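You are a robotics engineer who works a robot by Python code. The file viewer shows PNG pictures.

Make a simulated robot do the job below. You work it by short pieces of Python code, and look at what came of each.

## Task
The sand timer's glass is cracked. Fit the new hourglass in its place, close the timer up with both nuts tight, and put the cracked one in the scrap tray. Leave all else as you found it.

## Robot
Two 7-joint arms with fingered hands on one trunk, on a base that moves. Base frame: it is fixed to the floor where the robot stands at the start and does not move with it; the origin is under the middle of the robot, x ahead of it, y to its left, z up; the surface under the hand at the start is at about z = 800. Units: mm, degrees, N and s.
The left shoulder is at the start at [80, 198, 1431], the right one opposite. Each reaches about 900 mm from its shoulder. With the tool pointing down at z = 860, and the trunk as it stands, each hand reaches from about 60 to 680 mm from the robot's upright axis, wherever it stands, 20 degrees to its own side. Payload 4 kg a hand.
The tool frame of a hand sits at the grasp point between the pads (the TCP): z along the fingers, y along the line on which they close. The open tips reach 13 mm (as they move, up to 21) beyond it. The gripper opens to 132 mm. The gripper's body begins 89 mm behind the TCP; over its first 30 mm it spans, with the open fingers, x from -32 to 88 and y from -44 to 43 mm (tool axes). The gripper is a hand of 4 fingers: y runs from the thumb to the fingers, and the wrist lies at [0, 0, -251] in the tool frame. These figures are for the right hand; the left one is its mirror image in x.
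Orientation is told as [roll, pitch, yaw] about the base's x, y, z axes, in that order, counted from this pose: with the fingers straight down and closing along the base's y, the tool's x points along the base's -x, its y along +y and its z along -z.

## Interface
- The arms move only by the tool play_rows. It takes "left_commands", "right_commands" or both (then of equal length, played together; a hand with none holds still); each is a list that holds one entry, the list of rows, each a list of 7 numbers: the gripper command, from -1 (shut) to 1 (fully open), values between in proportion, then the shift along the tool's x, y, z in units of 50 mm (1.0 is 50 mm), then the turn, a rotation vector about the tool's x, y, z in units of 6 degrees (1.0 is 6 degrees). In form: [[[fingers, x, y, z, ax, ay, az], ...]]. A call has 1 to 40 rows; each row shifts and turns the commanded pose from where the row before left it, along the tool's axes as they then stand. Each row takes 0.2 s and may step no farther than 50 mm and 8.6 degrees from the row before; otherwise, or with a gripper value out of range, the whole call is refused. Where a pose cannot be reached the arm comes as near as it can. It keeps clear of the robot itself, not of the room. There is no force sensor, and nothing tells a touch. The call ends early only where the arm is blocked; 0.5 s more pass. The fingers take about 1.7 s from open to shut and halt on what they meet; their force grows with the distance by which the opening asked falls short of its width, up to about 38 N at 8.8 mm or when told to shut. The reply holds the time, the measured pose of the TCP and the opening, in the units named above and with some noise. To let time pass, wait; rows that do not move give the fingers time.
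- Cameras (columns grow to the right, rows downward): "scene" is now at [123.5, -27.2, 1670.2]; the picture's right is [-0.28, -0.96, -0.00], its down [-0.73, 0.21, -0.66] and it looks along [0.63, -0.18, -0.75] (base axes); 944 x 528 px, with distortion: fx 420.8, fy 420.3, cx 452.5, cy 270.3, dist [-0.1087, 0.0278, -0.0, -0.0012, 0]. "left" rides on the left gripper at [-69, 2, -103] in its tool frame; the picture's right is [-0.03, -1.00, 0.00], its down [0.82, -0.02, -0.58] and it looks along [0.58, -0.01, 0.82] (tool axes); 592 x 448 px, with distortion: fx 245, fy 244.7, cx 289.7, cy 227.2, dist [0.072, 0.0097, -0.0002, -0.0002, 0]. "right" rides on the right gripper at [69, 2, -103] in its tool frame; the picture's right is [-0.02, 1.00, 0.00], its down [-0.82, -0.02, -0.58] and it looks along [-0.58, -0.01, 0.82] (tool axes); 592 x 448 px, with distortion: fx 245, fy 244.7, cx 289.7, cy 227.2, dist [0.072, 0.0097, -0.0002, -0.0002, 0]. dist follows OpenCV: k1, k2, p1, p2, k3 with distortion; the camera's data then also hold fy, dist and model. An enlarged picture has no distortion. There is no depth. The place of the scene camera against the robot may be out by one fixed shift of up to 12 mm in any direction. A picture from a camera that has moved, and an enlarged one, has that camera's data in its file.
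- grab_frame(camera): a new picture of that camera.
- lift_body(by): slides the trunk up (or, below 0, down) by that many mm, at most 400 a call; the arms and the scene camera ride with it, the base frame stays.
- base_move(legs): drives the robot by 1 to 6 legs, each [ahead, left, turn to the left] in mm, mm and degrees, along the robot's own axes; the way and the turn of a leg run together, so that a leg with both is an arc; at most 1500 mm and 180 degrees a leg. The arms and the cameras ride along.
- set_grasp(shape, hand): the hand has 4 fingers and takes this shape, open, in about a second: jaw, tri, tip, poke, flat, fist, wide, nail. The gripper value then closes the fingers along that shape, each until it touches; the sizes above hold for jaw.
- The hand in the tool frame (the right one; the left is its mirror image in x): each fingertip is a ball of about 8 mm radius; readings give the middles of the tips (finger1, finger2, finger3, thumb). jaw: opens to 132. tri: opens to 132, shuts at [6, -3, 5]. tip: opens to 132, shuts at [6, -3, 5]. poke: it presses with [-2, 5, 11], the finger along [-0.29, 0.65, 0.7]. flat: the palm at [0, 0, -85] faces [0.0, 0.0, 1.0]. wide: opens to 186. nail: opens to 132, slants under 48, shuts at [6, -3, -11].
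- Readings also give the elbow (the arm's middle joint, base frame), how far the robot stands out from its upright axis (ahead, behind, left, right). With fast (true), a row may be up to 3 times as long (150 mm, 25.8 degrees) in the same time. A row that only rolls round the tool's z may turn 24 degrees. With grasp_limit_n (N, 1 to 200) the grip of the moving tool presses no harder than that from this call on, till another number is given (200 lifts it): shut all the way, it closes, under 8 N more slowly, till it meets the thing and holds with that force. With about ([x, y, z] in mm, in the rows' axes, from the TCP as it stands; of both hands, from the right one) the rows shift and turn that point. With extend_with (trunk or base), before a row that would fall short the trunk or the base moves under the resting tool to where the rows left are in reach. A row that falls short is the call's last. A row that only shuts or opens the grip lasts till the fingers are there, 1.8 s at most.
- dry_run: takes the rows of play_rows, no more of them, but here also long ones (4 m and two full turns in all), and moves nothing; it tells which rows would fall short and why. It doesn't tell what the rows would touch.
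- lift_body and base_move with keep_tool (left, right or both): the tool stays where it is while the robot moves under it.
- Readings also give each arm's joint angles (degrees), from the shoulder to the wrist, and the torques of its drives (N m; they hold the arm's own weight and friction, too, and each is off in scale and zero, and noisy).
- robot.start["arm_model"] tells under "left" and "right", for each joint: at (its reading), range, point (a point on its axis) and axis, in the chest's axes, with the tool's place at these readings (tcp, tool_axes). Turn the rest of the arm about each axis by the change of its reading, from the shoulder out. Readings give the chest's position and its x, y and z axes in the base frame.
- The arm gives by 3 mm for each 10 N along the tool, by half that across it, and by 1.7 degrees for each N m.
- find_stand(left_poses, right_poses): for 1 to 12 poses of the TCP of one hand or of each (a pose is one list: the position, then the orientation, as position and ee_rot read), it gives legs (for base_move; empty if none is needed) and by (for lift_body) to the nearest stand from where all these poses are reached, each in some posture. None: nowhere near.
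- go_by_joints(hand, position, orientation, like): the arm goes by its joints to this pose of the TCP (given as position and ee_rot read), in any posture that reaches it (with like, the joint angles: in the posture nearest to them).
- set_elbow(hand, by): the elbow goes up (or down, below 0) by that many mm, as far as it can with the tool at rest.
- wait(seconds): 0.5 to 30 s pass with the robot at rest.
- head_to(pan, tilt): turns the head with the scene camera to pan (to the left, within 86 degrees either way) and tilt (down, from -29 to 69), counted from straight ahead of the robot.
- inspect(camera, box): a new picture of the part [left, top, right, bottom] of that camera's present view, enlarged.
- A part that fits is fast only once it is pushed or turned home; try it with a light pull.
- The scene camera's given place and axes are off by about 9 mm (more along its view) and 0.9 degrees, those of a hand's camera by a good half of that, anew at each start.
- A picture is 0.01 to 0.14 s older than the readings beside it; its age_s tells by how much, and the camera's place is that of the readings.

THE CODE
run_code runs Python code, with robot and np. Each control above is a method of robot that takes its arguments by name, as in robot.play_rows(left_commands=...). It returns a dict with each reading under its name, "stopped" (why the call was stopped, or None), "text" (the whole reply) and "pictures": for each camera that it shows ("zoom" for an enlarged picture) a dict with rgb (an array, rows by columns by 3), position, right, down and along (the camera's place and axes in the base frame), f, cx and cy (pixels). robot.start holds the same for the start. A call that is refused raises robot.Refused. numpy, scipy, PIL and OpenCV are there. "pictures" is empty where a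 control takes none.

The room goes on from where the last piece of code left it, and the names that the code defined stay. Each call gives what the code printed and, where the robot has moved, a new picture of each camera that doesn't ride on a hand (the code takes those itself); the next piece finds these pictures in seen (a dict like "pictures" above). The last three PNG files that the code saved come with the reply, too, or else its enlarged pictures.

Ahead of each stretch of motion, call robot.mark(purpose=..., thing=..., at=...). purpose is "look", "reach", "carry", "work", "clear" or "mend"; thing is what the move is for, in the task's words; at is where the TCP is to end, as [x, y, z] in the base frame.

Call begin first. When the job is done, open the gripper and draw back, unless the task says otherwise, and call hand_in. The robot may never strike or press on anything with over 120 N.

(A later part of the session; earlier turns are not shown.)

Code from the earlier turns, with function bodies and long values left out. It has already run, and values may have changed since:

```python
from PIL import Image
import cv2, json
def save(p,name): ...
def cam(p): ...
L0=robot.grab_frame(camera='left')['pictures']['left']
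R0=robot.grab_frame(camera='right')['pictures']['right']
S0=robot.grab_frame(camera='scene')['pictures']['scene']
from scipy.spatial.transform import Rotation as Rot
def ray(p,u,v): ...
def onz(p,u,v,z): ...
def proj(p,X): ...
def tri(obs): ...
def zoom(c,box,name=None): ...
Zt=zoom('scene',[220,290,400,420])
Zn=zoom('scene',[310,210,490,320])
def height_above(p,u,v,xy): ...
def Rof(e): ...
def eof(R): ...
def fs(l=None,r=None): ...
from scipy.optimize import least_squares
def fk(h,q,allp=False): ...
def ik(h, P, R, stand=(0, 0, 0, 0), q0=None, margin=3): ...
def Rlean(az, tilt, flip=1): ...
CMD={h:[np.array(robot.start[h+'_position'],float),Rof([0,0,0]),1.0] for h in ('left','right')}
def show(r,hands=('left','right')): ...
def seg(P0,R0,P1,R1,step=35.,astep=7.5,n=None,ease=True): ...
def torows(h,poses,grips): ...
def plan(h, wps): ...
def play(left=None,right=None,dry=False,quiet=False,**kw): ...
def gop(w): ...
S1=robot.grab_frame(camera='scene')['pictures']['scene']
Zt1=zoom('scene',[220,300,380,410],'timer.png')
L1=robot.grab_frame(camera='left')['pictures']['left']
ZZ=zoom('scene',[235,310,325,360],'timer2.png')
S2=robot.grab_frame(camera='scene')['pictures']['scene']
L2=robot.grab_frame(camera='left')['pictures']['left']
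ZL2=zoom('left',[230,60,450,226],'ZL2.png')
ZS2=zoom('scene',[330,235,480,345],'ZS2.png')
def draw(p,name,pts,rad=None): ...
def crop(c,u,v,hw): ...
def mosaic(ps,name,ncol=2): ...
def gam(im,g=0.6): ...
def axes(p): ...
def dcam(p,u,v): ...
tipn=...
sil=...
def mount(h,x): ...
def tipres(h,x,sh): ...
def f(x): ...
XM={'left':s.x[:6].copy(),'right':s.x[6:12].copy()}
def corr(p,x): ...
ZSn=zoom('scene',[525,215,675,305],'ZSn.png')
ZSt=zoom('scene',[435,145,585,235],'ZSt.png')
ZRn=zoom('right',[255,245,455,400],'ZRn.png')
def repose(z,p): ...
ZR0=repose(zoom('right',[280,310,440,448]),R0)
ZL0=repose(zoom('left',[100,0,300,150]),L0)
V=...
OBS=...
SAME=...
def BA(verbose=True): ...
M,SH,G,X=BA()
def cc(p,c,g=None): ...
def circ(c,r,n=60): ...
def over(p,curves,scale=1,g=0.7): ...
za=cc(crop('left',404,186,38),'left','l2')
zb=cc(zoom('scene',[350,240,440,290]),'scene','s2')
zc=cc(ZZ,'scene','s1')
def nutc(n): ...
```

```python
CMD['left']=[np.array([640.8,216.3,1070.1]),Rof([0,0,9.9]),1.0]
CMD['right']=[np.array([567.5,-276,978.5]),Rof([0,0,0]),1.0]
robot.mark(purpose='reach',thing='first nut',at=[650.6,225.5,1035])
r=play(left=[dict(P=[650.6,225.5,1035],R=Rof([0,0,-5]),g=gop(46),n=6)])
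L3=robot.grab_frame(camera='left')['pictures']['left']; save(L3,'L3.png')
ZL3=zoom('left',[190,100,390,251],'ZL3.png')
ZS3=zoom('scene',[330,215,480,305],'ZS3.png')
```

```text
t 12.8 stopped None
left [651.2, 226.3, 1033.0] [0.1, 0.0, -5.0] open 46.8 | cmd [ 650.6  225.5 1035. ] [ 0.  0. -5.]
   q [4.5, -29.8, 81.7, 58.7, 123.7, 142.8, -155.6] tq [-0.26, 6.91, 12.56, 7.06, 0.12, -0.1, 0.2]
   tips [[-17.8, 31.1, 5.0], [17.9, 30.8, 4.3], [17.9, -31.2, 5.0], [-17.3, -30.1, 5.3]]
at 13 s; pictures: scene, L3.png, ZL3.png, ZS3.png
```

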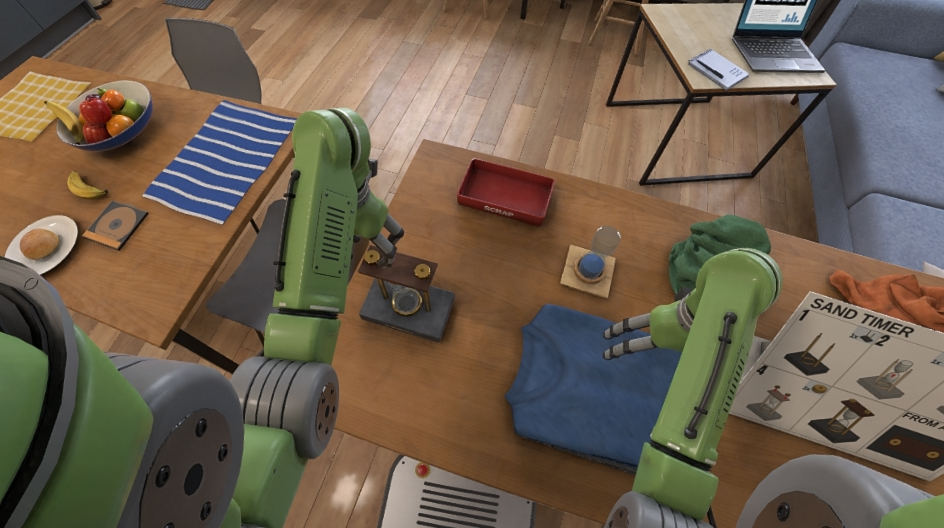

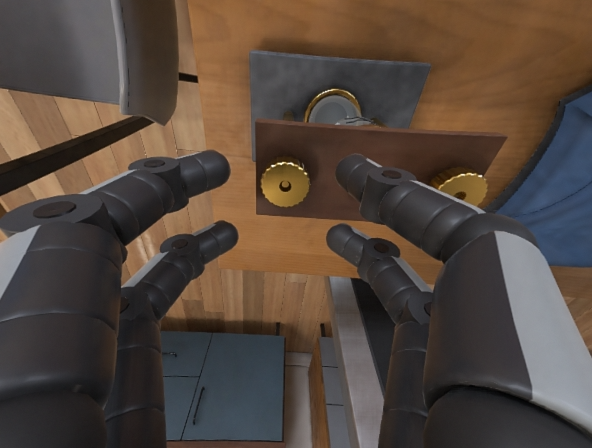

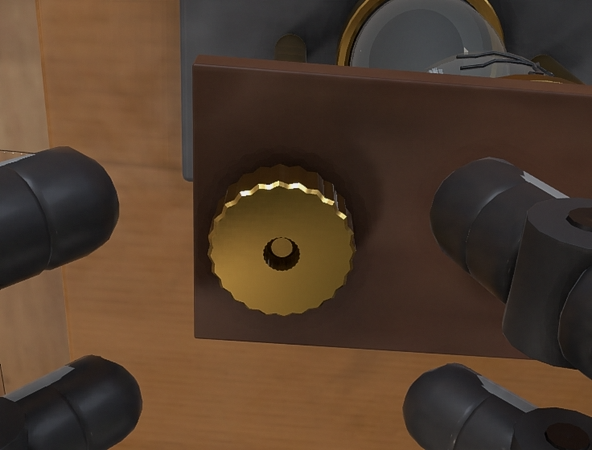

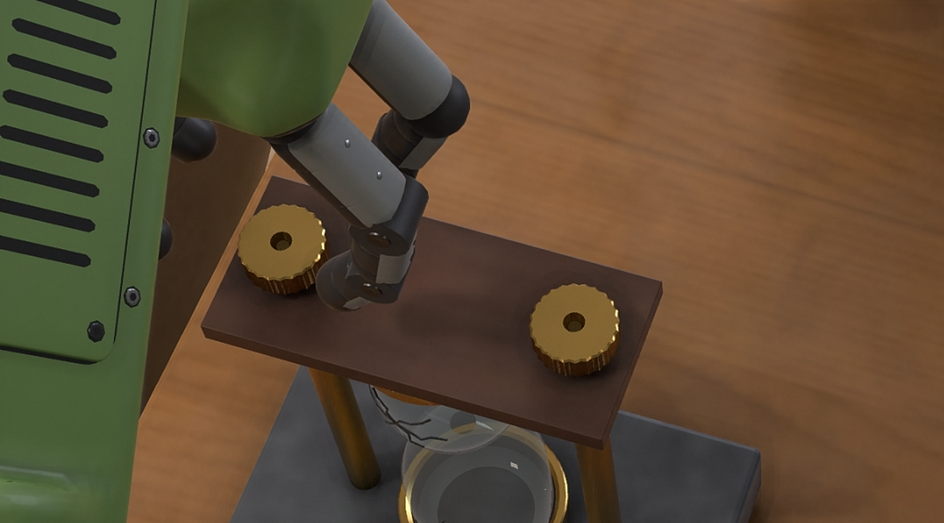

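```python
sil3=[[(65,147),(85,152),(104,168),(115,187),(119,207),(117,227),(106,245)],
[(488,157),(470,161),(450,173),(436,192),(431,212),(434,235),(445,253)],
[(90,356),(110,360),(128,373),(139,392),(142,408),(138,425)],
[(450,363),(430,369),(413,383),(404,402),(405,420),(412,435)]]
tip3=np.array([[-18,30.9,5],[-18,-30.9,5],[18,30.9,5],[18,-30.9,5]])
EXTRA={'left':[(tip3[k],[dcam(ZL3,u,v) for u,v in sil3[k]]) for k in range(4)],'right':[]}
def tipres(h,x,sh):
    t,R=mount(h,x); out=[]
    for k in range(4):
        c=tipn[h][k]+[0,np.sign(tipn[h][k][1])*sh[1],sh[2]]
        for d in sil[h][k]: out.append((np.linalg.norm(np.cross(R@d,c-t))-sh[0])/0.7)
    for c,ds in EXTRA[h]:
        for d in ds: out.append((np.linalg.norm(np.cross(R@d,c-t))-sh[0])/0.3)
    return out
V['ZL3']=(ZL3,'left','l3'); V['L3']=(L3,'left','l3')
OBS['n1'].append(('ZL3',281.5,253.5)); OBS['pFL'].append(('ZL3',193,65)); OBS['pNL'].append(('ZL3',195,337)); OBS['pFR'].append(('L3',507,136)); OBS['bFR'].append(('L3',431,64)); OBS['bNL'].append(('ZL3',184,180))
M,SH,G,X=BA()
def intool(h,p,u,v,z):
    t,R=mount(h,M[h]); d=R@dcam(p,u,v); return t+d*(z-t[2])/d[2]
print(mount('left',M['left'])[0])
for z in (26,28,30,32): print(intool('left',ZL3,281.5,253.5,z), np.linalg.norm(intool('left',ZL3,208,252,z)-intool('left',ZL3,355,252,z)))
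print(np.round(tipres('left',M['left'],[8.3,0,0])[-26:],1))
```

```text
{'left': array([ 3.46,  3.28, 10.96, -0.1 ,  0.13, -0.1 ]), 'right': array([ 0.75, -2.59,  1.58, -0.07, -0.24,  0.15]), 'scene': array([ 3.94, -1.61,  3.5 ,  0.37, -0.61,  0.22])} [ 8.11 -0.98 -0.21] [-2.94 -0.02 -1.45] cost 23.028794873750286 326
{'l0': array([ 0.26, -0.21, -0.09,  0.  ,  0.  ,  0.  ]), 'l1': array([ 0.08, -0.18, -0.04,  0.01,  0.  ,  0.  ]), 'l2': array([ 0.24,  0.02, -0.07, -0.01,  0.01, -0.02]), 'l3': array([-0.37,  0.55,  0.16, -0.  , -0.01,  0.01]), 'r0': array([ 0.66, -0.15, -0.09,  0.01,  0.02, -0.02]), 'r2': array([-0.45,  0.27,  0.16, -0.01, -0.02,  0.02]), 's0': array([ 0.25,  0.15, -0.32, -0.  ,  0.01, -0.03]), 's1': array([ 0.21, -0.14,  0.08,  0.03,  0.02, -0.01]), 's2': array([-0.39, -0.06,  0.33, -0.02, -0.03,  0.04])}
n1 [ 650.57  225.09 1004.63] [0.86 0.77 1.42]
n2 [ 637.85  130.12 1004.74] [0.88 0.81 1.41]
pFL [681.05 238.85 990.19] [0.85 0.83 1.43]
pFR [663.72 108.54 990.2 ] [0.86 0.84 1.4 ]
pNR [607.12 115.45 990.09] [0.95 0.85 1.41]
pNL [624.51 246.3  990.19] [0.94 0.84 1.42]
bFR [685.73  82.47 829.74] [1.31 0.94 2.08]
bNR [578.42  95.08 829.74] [1.21 0.93 2.1 ]
bNL [602.66 272.41 829.76] [1.3  1.26 2.09]
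bNRb [580.48  96.64 799.78] [1.92 1.09 3.29]
sNL [ 760.57 -145.86  802.42] [2.38 1.43 3.34]
sNR [ 741.98 -254.09  802.29] [2.5  1.65 3.36]
sFR [ 849.57 -272.36  802.42] [2.91 1.92 3.36]
sFL [ 868.39 -165.04  802.39] [2.85 1.64 3.36]
neck [ 803.83 -209.37  879.99] [2.42 1.48 2.8 ]
tc [392.74 366.94 799.77] [3.06 2.62 3.28]
tfl [1151.42  253.29  799.78] [6.66 3.87 3.3 ]
trFR [1031.11 -109.6   837.32] [4.05 1.87 3.73]
trFL [1064.71  100.9   837.35] [4.1  1.82 3.73]
trNR [910.72 -91.61 837.36] [3.22 1.57 3.7 ]
[-60.08  -1.67 -95.94]
[-1.01 -0.86 26.  ] 26.718839138304823
[-0.04 -0.84 28.  ] 27.157078236612843
[ 0.93 -0.83 30.  ] 27.595317334920864
[ 1.89 -0.82 32.  ] 28.033556433228885
[-0.6  0.  -0.5 -0.8 -0.8 -0.2 -0.3 -0.2 -0.3 -0.2 -0.3 -0.7 -0.9 -1.2
 -0.4 -1.3 -2.  -1.8 -0.6  0.1 -0.2 -0.9 -1.  -0.6 -0.9 -1.2]
at 13 s; pictures: none, as the robot has not moved
```

```python
robot.mark(purpose='reach',thing='first nut',at=[650.5,224.6,1008])
r=play(left=[dict(P=[650.5,224.6,1016],R=Rof([0,0,-14]),g=gop(24),n=3),dict(P=[650.5,224.6,1008],n=2)])
ZL4=zoom('left',[215,135,375,256],'ZL4.png')
ZS4=zoom('scene',[340,235,460,345],'ZS4.png')
```

```text
t 14.2 stopped None
left [652.8, 224.7, 1008.0] [0.1, 0.2, -14.1] open 24.3 | cmd [ 650.5  224.6 1008. ] [  0.   0. -14.]
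   q [4.2, -29.7, 80.2, 55.9, 129.2, 135.3, -158.9] tq [0.11, 6.21, 12.49, 7.0, 0.03, 0.15, 0.14]
   tips [[-17.6, 20.5, 5.0], [17.8, 18.7, 5.1], [18.5, -19.4, 5.3], [-18.2, -19.5, 5.0]]
at 14 s; pictures: scene, ZL4.png, ZS4.png
```

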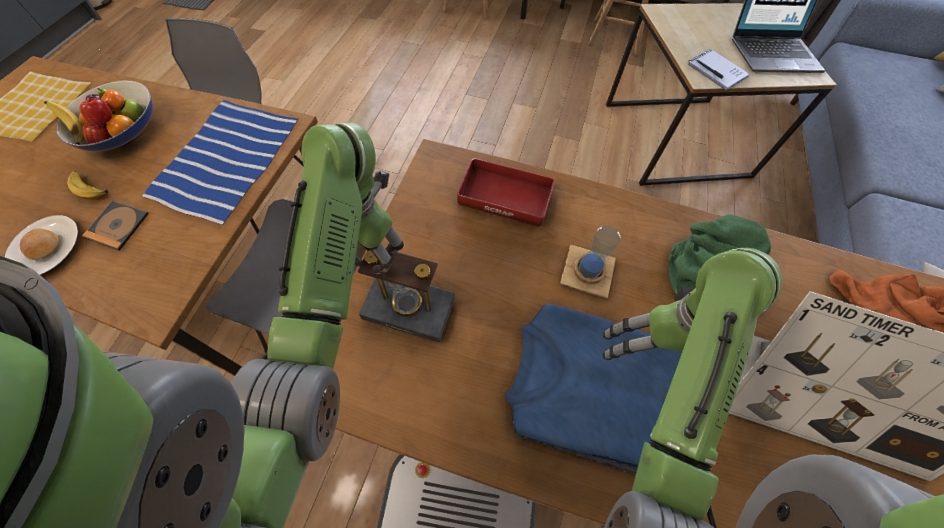

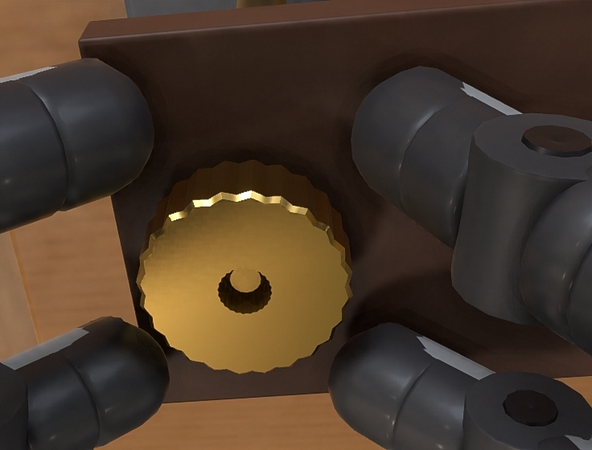

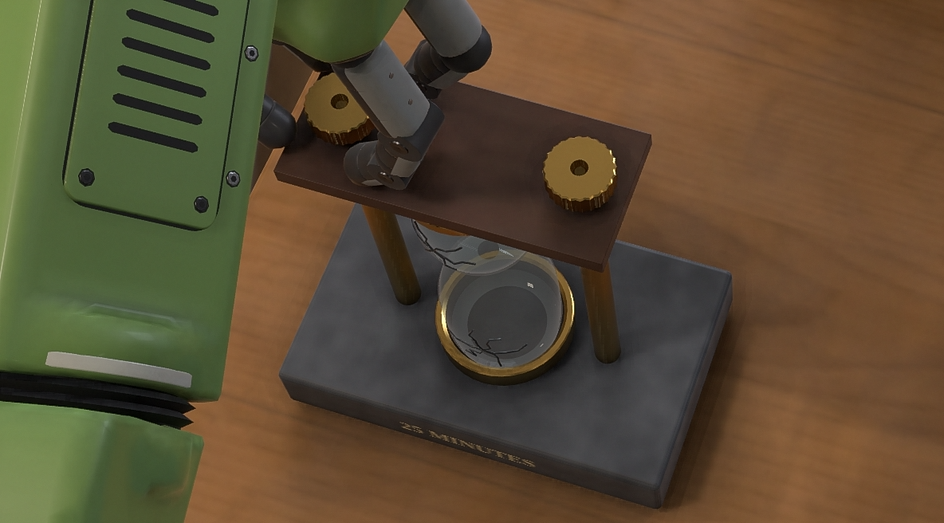

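```python
for z in (-1,0,1,2,3,4): print(intool('left',ZL4,245,291,z), np.linalg.norm(intool('left',ZL4,137,288,z)-intool('left',ZL4,353,291,z)))
for z in (26,27,28,29,30,31): print(intool('left',ZL3,281.5,253.5,z), np.linalg.norm(intool('left',ZL3,207.5,252,z)-intool('left',ZL3,355.5,254,z)))
def toolcam(h,p):
    t,R=mount(h,M[h]); q=dict(p); q['position']=t; q['right'],q['down'],q['along']=R.T; return q
def ball(p,c,r=8.1):
    o=np.array(p['position']);c=np.array(c,float);d=(c-o)/np.linalg.norm(c-o);a=np.cross(d,[0.3,0.9,0.1]);a/=np.linalg.norm(a);b=np.cross(d,a)
    return np.array([c+r*(np.cos(t)*a+np.sin(t)*b) for t in np.linspace(0,2*np.pi,40)])
T=toolcam('left',ZL4)
Image.fromarray(over(T,[ball(T,c) for c in [[-18,19.9,5],[18,19.9,5],[18,-19.9,5],[-18,-19.9,5]]]+[circ([0,0,2],13.4),[[0,0,2]]])).save('a.png')
S=cc(ZS4,'scene','s2'); print(tri([(S,340,101),(cc(ZL4,'left'),245,291)]))
# finger3 tip as the scene camera sees it
print(proj(S,CMD['left'][0]+CMD['left'][1]@np.array([18,-19.9,5])))
```

```text
[-0.29  0.53 -1.  ] 26.419658490790805
[0.34 0.56 0.  ] 26.69794392191853
[0.97 0.58 1.  ] 26.97622935304626
[1.6 0.6 2. ] 27.254514784173992
[2.23 0.63 3.  ] 27.532800215301716
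[2.86 0.65 4.  ] 27.811085646429447
[-1.01 -0.86 26.  ] 26.922695356195785
[-0.53 -0.85 27.  ] 27.14348671759902
[-0.04 -0.84 28.  ] 27.36427807900225
[ 0.44 -0.84 29.  ] 27.585069440405487
[ 0.93 -0.83 30.  ] 27.80586080180872
[ 1.41 -0.82 31.  ] 28.02665216321196
(array([ 650.58,  224.44, 1004.86]), [0.39, 0.39])
[364.54 160.66]
at 14 s; pictures: a.png
```

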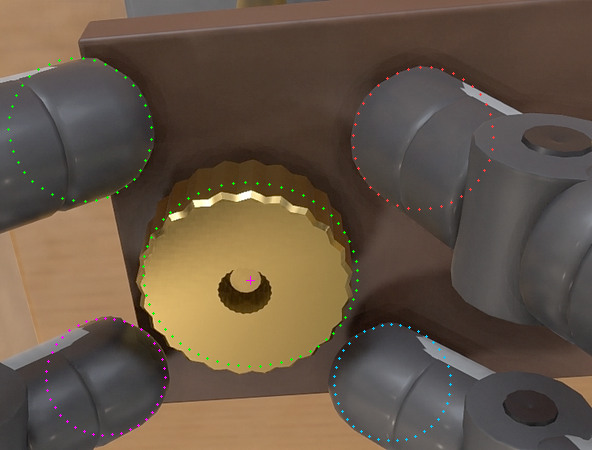

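```python
robot.mark(purpose='work',thing='first nut',at=[650,225.3,1008])
P=CMD['left'][0]+CMD['left'][1]@np.array([0.7,0.55,0])
r=play(left=[dict(P=P,g=gop(20),n=1),dict(g=-1,n=1)],grasp_limit_n=30)
ZL5=zoom('left',[215,135,375,256],'ZL5.png')
ZS5=zoom('scene',[340,235,460,345],'ZS5.png')
```

```text
t 15.3 stopped None
left [649.6, 226.0, 1006.4] [0.1, 0.1, -14.1] open 0.1 | cmd [ 649.95  225.3  1008.  ] [  0.   0. -14.]
   q [4.4, -30.2, 80.4, 56.2, 129.2, 135.3, -159.0] tq [0.31, 6.54, 10.79, 5.66, -0.02, 0.02, 0.13]
   tips [[-18.0, 9.9, 6.3], [18.3, 7.8, 7.1], [17.5, -7.7, 5.0], [-18.1, -8.7, 6.1]]
at 15 s; pictures: scene, ZL5.png, ZS5.png
```

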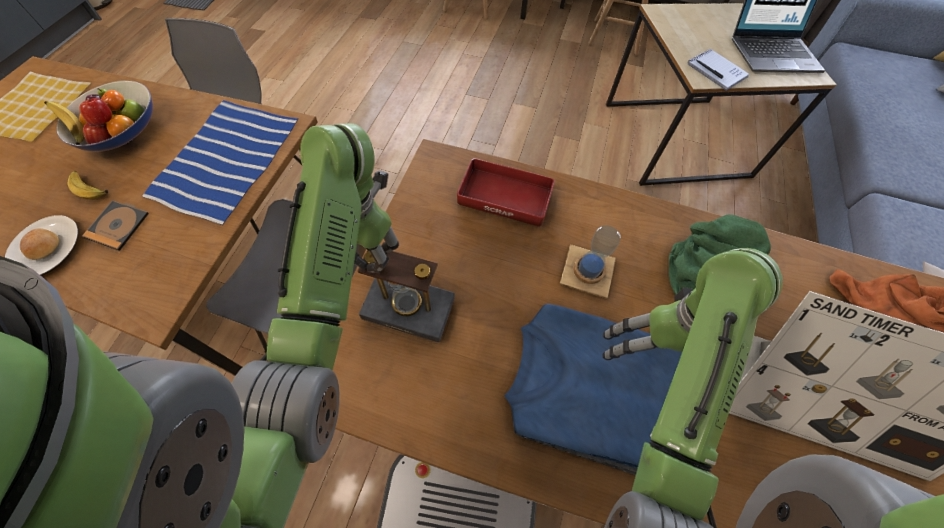

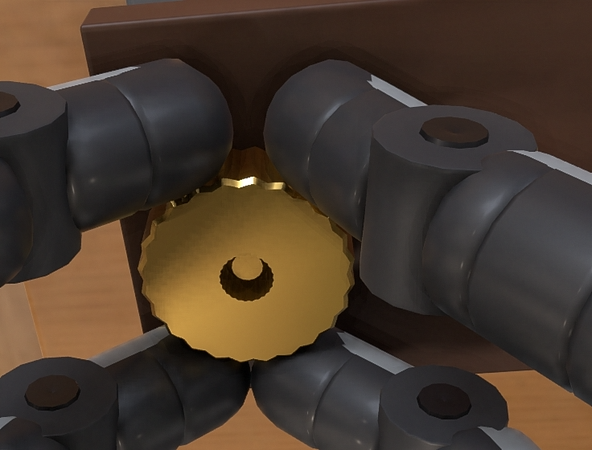

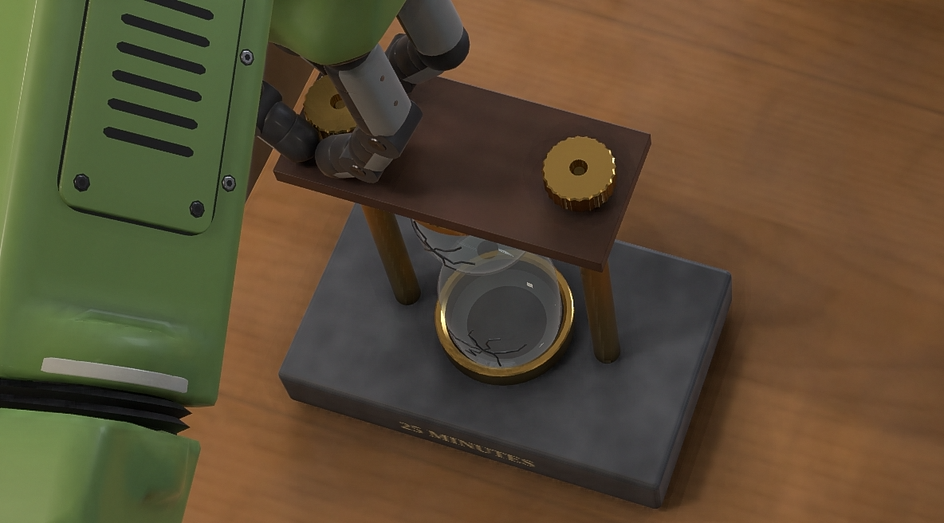

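```python
def yawof(h): return eof(CMD[h][1])[2]
def spin(h,deg,dz=0,step=22,g=None,P=None):
    P0,R0,g0=CMD[h]; n=int(np.ceil(abs(deg)/step)); g=g0 if g is None else g
    return ([(P0+np.array([0,0,dz*i/n]),Rot.from_euler('z',deg*i/n,degrees=True).as_matrix()@R0) for i in range(1,n+1)],[g]*n)
r=play(left=spin('left',52.5,step=11))
ZL6=zoom('left',[215,135,375,256],'ZL6.png')
ZS6=zoom('scene',[340,235,460,345],'ZS6.png')
```

```text
t 16.7 stopped None
left [650.4, 226.0, 1007.4] [0.2, -0.1, 38.5] open 0.1 | cmd [ 649.95  225.3  1008.  ] [ 0.   0.  38.5]
   q [4.4, -26.4, 71.5, 64.7, 124.6, 141.6, -111.1] tq [0.52, 6.18, 11.12, 5.76, -0.59, 0.37, 0.2]
   tips [[-18.5, 3.8, 4.4], [18.1, 2.9, 3.9], [17.5, -2.8, 3.8], [-19.2, -0.4, 2.9]]
at 17 s; pictures: scene, ZL6.png, ZS6.png
```

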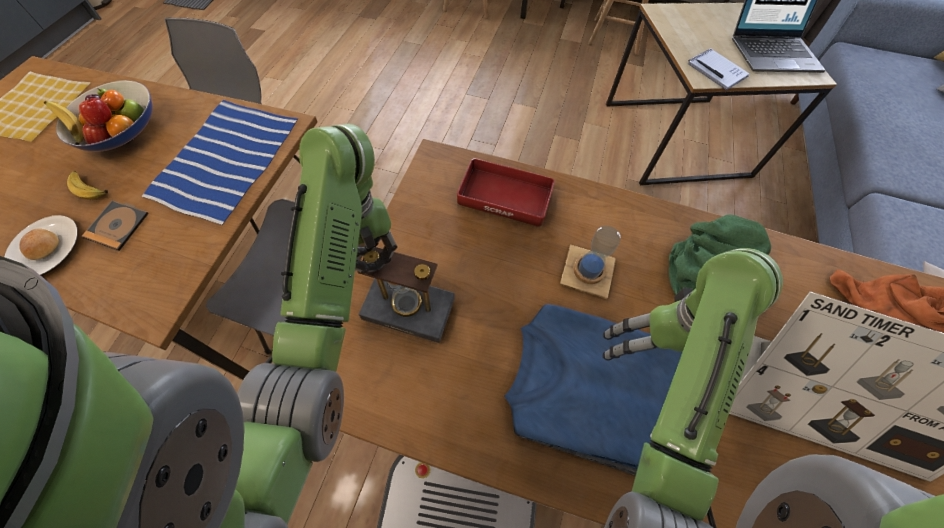

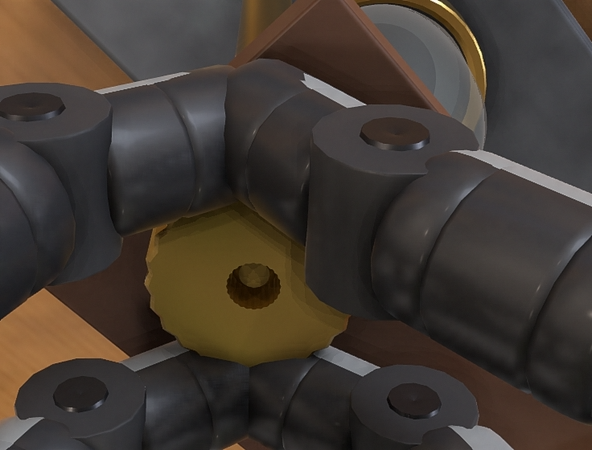

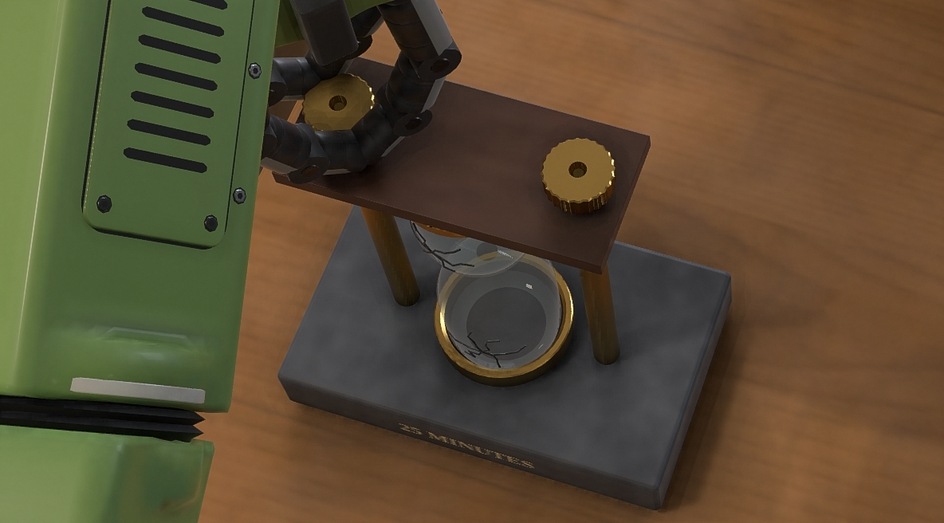

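```python
def unwrap(p,c,r0=9,r1=16,n=1440,a0=0):
    th=np.radians(a0)+np.linspace(0,2*np.pi,n,endpoint=False); rr=np.linspace(r1,r0,100)
    P=np.stack([c[0]+rr[:,None]*np.cos(th),c[1]+rr[:,None]*np.sin(th),np.full((100,n),c[2])],-1).reshape(-1,3)
    uv=proj(p,P).reshape(100,n,2).astype(np.float32)
    return cv2.remap(gam(p['rgb']),uv[...,0],uv[...,1],cv2.INTER_CUBIC)
rows_=[]
for p,(u,v) in ((ZL4,(245,291)),(ZL5,(247,278.5)),(ZL6,(253.5,286))):
    rows_.append(unwrap(toolcam('left',p),intool('left',p,u,v,1.)))
for p,(u,v) in ((ZS4,(340,101)),(ZS5,(338,101)),(ZS6,(338,102.5))):
    q=cc(p,'scene','s2'); rows_.append(unwrap(q,onz(q,u,v,1004.7)))
Image.fromarray(np.vstack(rows_)).save('a.png')
```

```text
at 17 s; pictures: a.png
```

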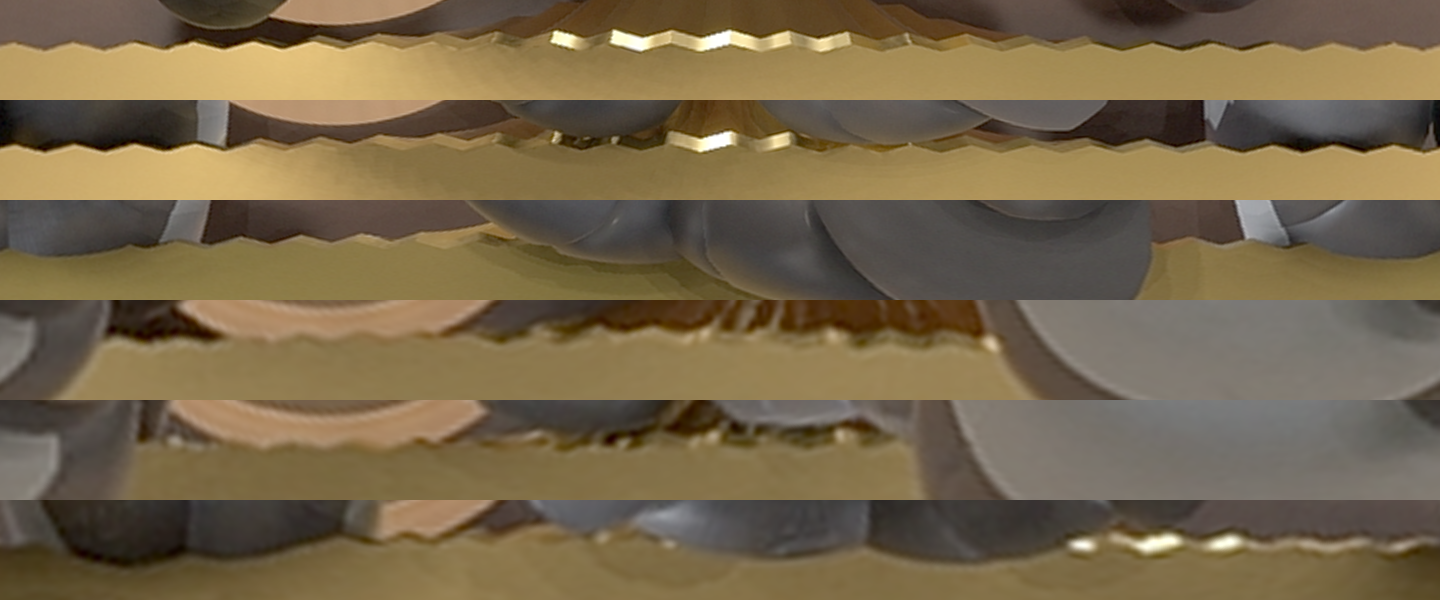

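```python
pl=spin('left',270,dz=1.0,step=22.5)
r=play(left=pl,dry=True)
if 'every row is in reach' in r['text']:
    r=play(left=pl)
    ZL7=zoom('left',[215,135,375,256],'ZL7.png')
    ZS7=zoom('scene',[340,235,460,345],'ZS7.png')
```

```text
12 rows: every row is in reach
left fingertips at the last pose, as now bent (base frame): [[665.0, 214.0, 1005.0], [642.0, 242.0, 1005.0], [637.0, 238.0, 1005.0], [661.0, 210.0, 1006.0]]
t 19.6 stopped None
left [651.3, 226.6, 1006.4] [0.1, 0.1, -51.1] open 0.1 | cmd [ 649.95  225.3  1009.  ] [  0.    0.  -51.5]
   q [4.4, -17.1, 53.6, 79.5, 112.6, 156.3, 147.1] tq [-0.11, 6.75, 10.6, 5.96, -0.02, 0.59, 0.13]
   tips [[-18.0, 5.0, 4.7], [18.1, 2.9, 3.9], [17.5, -2.8, 3.8], [-19.2, -0.4, 2.9]]
at 20 s; pictures: scene, ZL7.png, ZS7.png
```

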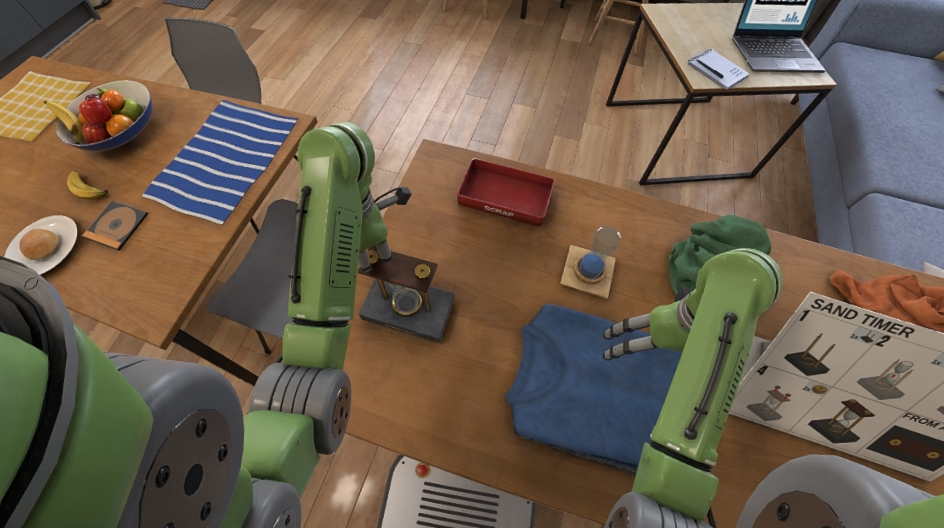

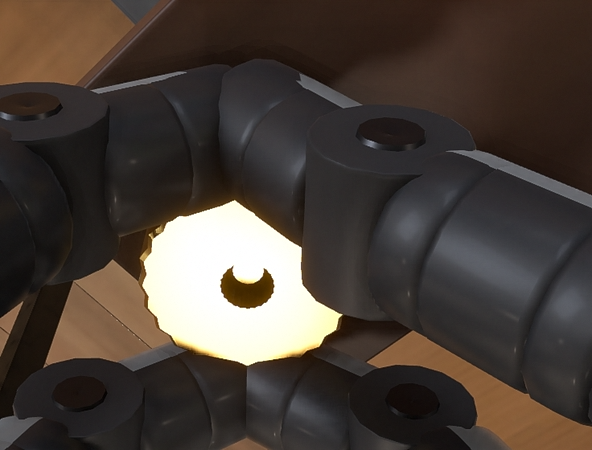

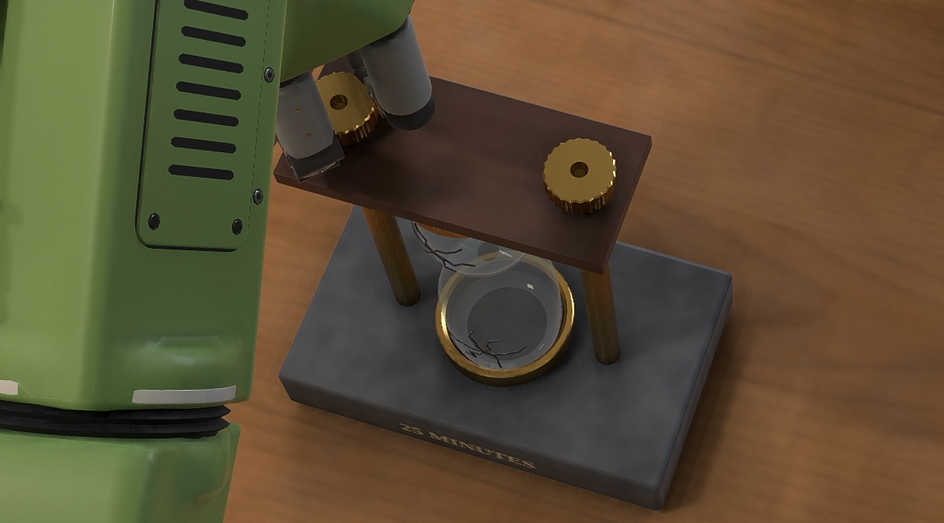

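```python
r=play(left=spin('left',18,dz=2.0,step=9))
ZL8=zoom('left',[215,135,375,256],'ZL8.png')
ZS8=zoom('scene',[340,235,460,345],'ZS8.png')
```

```text
t 20.3 stopped None
left [649.9, 225.4, 1008.2] [-0.1, 0.4, -33.4] open 0.1 | cmd [ 649.95  225.3  1011.  ] [  0.    0.  -33.5]
   q [4.4, -15.4, 50.4, 82.0, 108.4, 161.0, 160.7] tq [0.12, 8.13, 12.05, 7.41, -0.03, 0.42, 0.21]
   tips [[-18.0, 5.0, 4.7], [18.1, 2.9, 3.9], [17.5, -2.8, 3.8], [-19.2, -0.4, 2.9]]
at 20 s; pictures: scene, ZL8.png, ZS8.png
```

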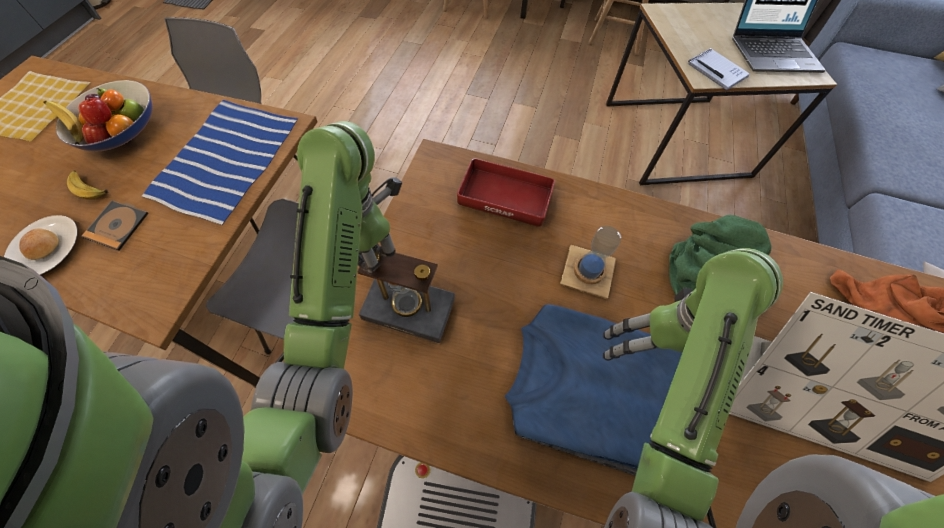

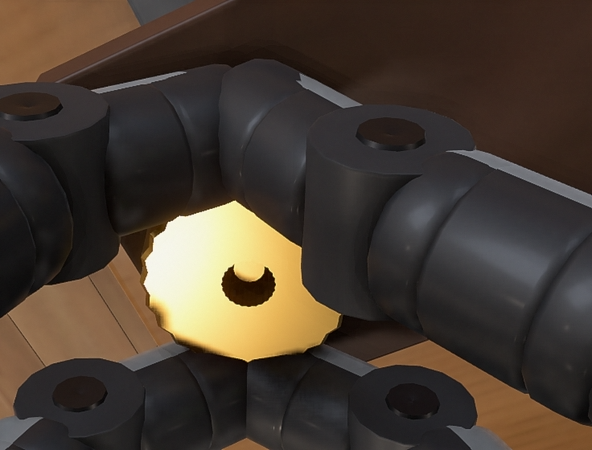

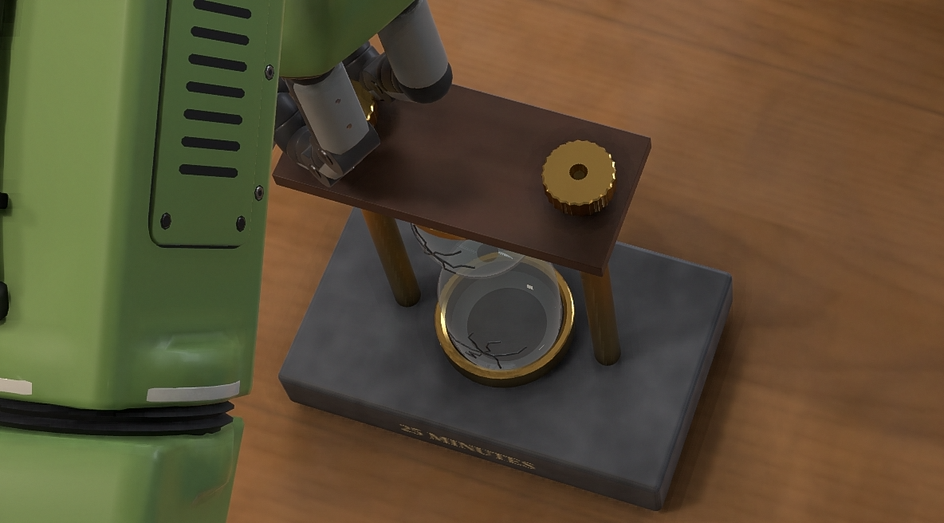

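```python
def cat(h,parts):
    # parts: functions of the running command state giving (poses,grips)
    keep=[CMD[h][0].copy(),CMD[h][1].copy(),CMD[h][2]]; po=[];gr=[]
    for f in parts:
        a,b=f() if callable(f) else plan(h,[f]); po+=a;gr+=b; CMD[h]=[a[-1][0],a[-1][1],b[-1]]
    CMD[h]=keep; return po,gr
GN=gop(1.0); GO=gop(22)
pl=cat('left',[dict(g=GO,n=1),lambda:spin('left',-340.5,dz=-1,step=23.9)])
r=play(left=pl)
ZL9=zoom('left',[215,135,375,256],'ZL9.png')
r=play(left=[dict(g=GN,n=1)])
ZL10=zoom('left',[215,135,375,256],'ZL10.png')
```

```text
t 24.6 stopped None
left [649.4, 225.8, 1009.4] [0.2, 0.1, -14.2] open 21.8 | cmd [ 649.95  225.3  1010.  ] [  0.   0. -14.]
   q [4.3, -33.3, 88.3, 50.0, 131.0, 132.7, -157.3] tq [-0.27, 6.5, 11.87, 6.34, -0.06, 0.09, 0.18]
   tips [[-18.7, 19.2, 6.3], [18.3, 19.2, 5.7], [18.3, -19.8, 5.3], [-19.5, -19.1, 4.4]]
t 25.5 stopped None
left [650.3, 226.7, 1007.3] [0.5, 0.0, -14.0] open 1.1 | cmd [ 649.95  225.3  1010.  ] [  0.   0. -14.]
   q [4.4, -33.3, 87.8, 50.3, 131.2, 132.2, -156.9] tq [-0.43, 5.85, 10.62, 4.87, 0.5, 0.52, 0.1]
   tips [[-18.5, 9.7, 6.4], [17.9, 9.7, 6.3], [17.9, -13.0, 5.1], [-18.8, -7.6, 5.0]]
at 25 s; pictures: scene, ZL9.png, ZL10.png
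```

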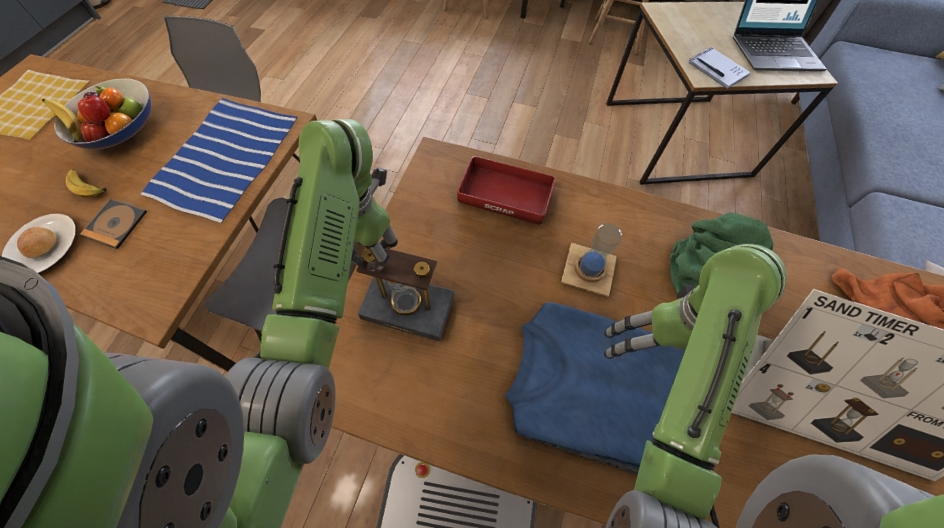

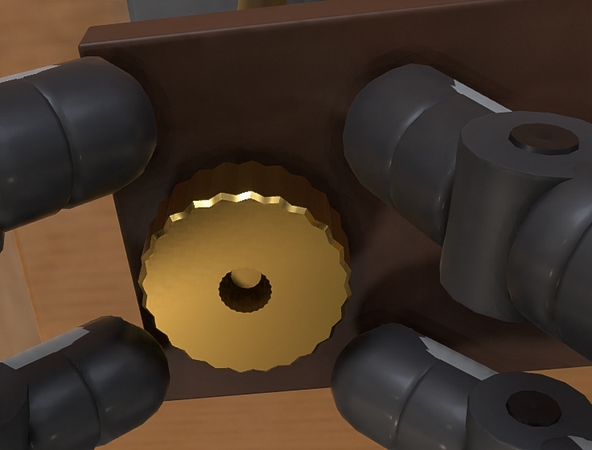

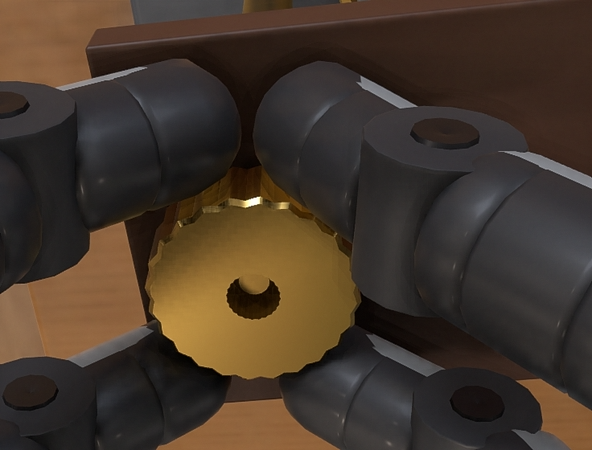

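```python
r=robot.wait(seconds=0.5); show(r,['left']); print(r['chest position'],r['chest axes'],r['robot x, y, heading'])
ZL10=zoom('left',[215,135,375,256],'ZL10.png')
ZS10=zoom('scene',[340,235,460,345],'ZS10.png')
print(cam(ZS10),cam(ZS4))
```

```text
t 26.0 stopped None
left [648.5, 227.0, 1005.3] [0.1, 0.2, -14.0] open 0.2 | cmd [ 649.95  225.3  1010.  ] [  0.   0. -14.]
   q [4.5, -33.3, 87.7, 50.3, 131.3, 132.2, -156.9] tq [-0.15, 6.67, 12.3, 7.01, 0.82, -0.01, 0.17]
   tips [[-17.8, 5.0, 4.0], [18.2, 5.3, 4.1], [17.5, -5.3, 2.4], [-19.2, -4.2, 4.3]]
[200.5, 0.9, 1424.5] [[1.0, -0.0013, -0.0007], [0.0013, 1.0, -0.0003], [0.0007, 0.0003, 1.0]] [202.2, 0.0, -0.1]
{'position': array([ 305.8,   13.4, 1644.9]), 'right': array([ 0.17, -0.98,  0.  ]), 'down': array([-0.87, -0.15, -0.47]), 'along': array([ 0.46,  0.08, -0.88]), 'f': 1980.0, 'cx': 721.5, 'cy': 167.3, 'age_s': 0.023} {'position': array([ 306.7,   12.8, 1653.1]), 'right': array([ 0.17, -0.98, -0.  ]), 'down': array([-0.87, -0.15, -0.47]), 'along': array([ 0.46,  0.08, -0.88]), 'f': 1980.0, 'cx': 721.5, 'cy': 167.3, 'age_s': 0.03}
at 26 s; pictures: scene, ZL10.png, ZS10.png
```

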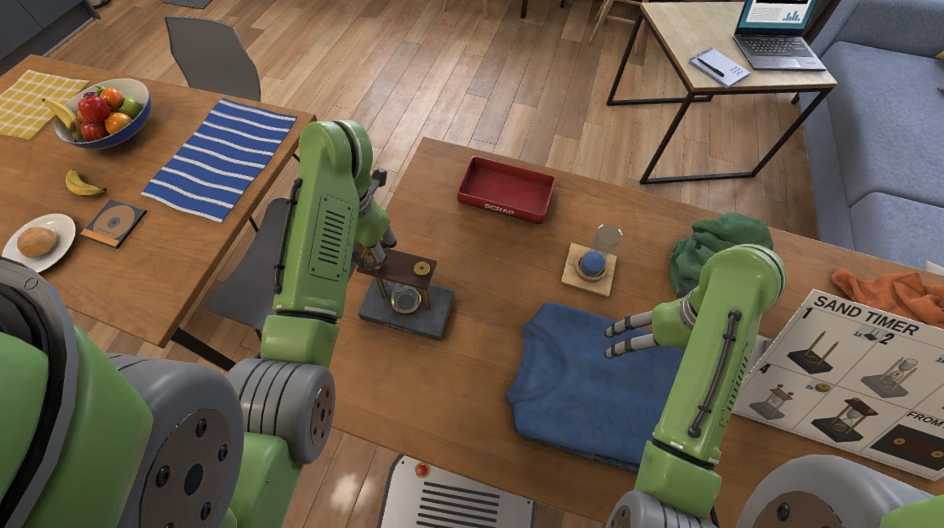

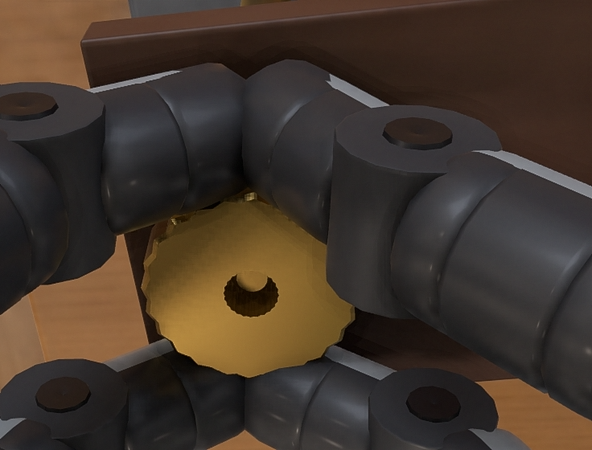

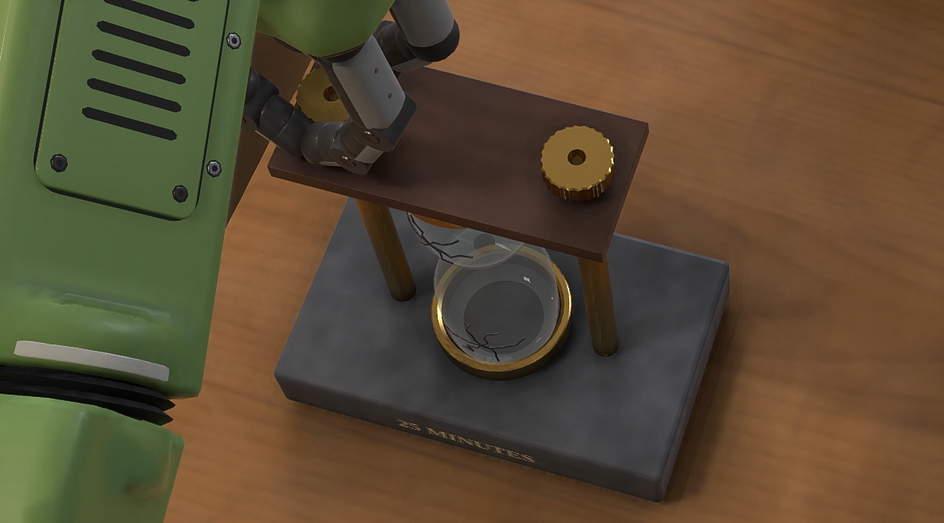

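```python
pl=cat('left',[lambda:spin('left',300,dz=1,step=23.9),lambda:spin('left',40,dz=2.0,step=20)])
r=play(left=pl); print(r['chest position'])
ZL11=zoom('left',[215,135,375,256],'ZL11.png')
ZS11=zoom('scene',[340,235,460,345],'ZS11.png')
```

```text
t 29.4 stopped None
left [649.0, 227.0, 1008.7] [0.0, 0.0, -34.0] open 0.2 | cmd [ 649.95  225.3  1013.  ] [  0.   0. -34.]
   q [4.8, -16.6, 52.3, 80.6, 111.3, 158.0, 162.7] tq [0.18, 10.22, 13.6, 8.7, 0.13, -0.14, 0.12]
   tips [[-17.8, 5.0, 4.0], [18.2, 5.3, 4.1], [18.0, -4.4, 2.0], [-19.2, -4.2, 4.3]]
[202.9, -0.1, 1433.5]
at 29 s; pictures: scene, ZL11.png, ZS11.png
```

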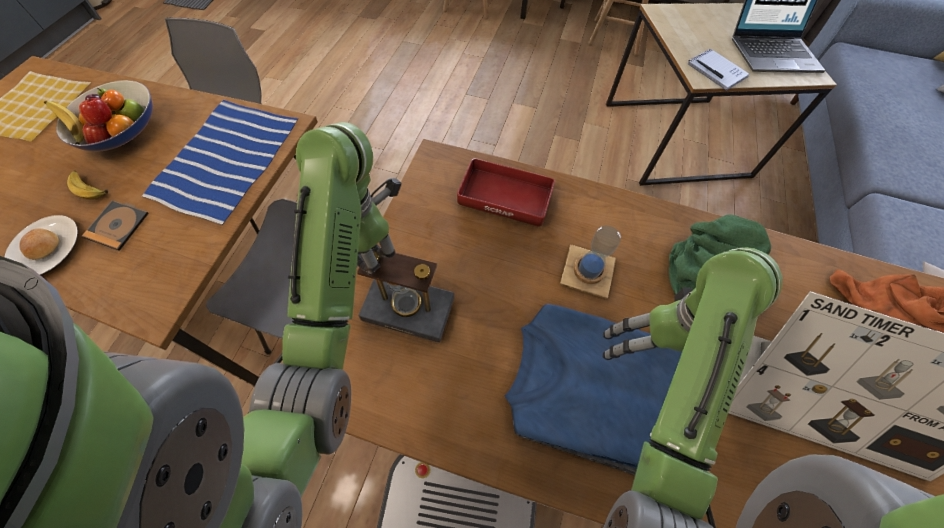

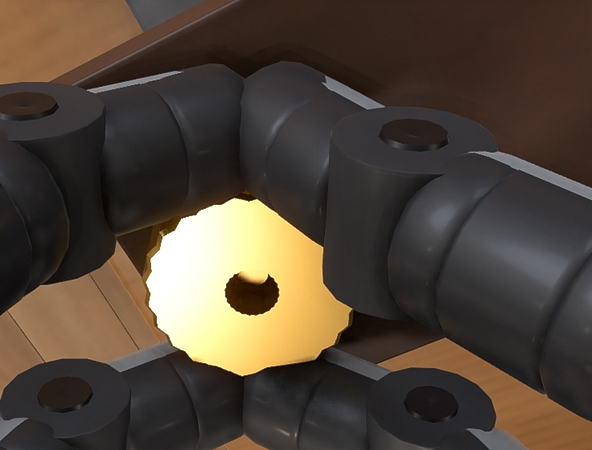

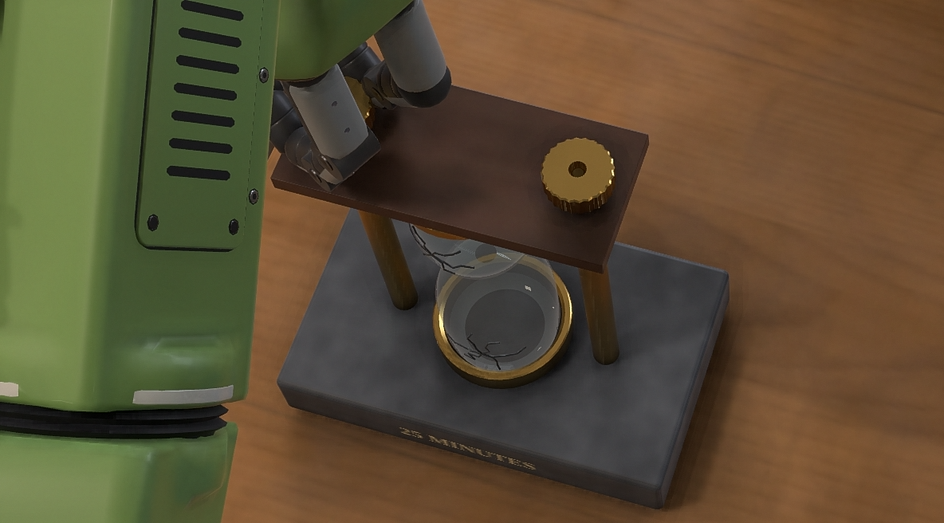

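```python
pl=cat('left',[dict(g=GO,P=CMD['left'][0]-[0,0,1.5],n=1),lambda:spin('left',-340,dz=0,step=23.9)])
r=play(left=pl); print(r['chest position'])
ZL12=zoom('left',[215,135,375,256],'ZL12.png')
L12=robot.grab_frame(camera='left')['pictures']['left']
ZL12b=zoom('left',[180,20,480,247],'ZL12b.png')
```

```text
t 33.0 stopped None
left [649.9, 225.8, 1010.4] [0.3, 0.2, -14.1] open 22.2 | cmd [ 649.95  225.3  1011.5 ] [  0.   0. -14.]
   q [4.4, -33.7, 89.2, 49.4, 131.0, 132.5, -157.1] tq [-0.12, 6.96, 12.25, 6.36, -0.09, 0.08, 0.23]
   tips [[-18.6, 18.6, 5.5], [17.9, 19.0, 5.7], [18.1, -18.7, 5.0], [-18.7, -19.5, 4.9]]
[203.1, 0.1, 1424.9]
at 33 s; pictures: scene, ZL12.png, ZL12b.png
```

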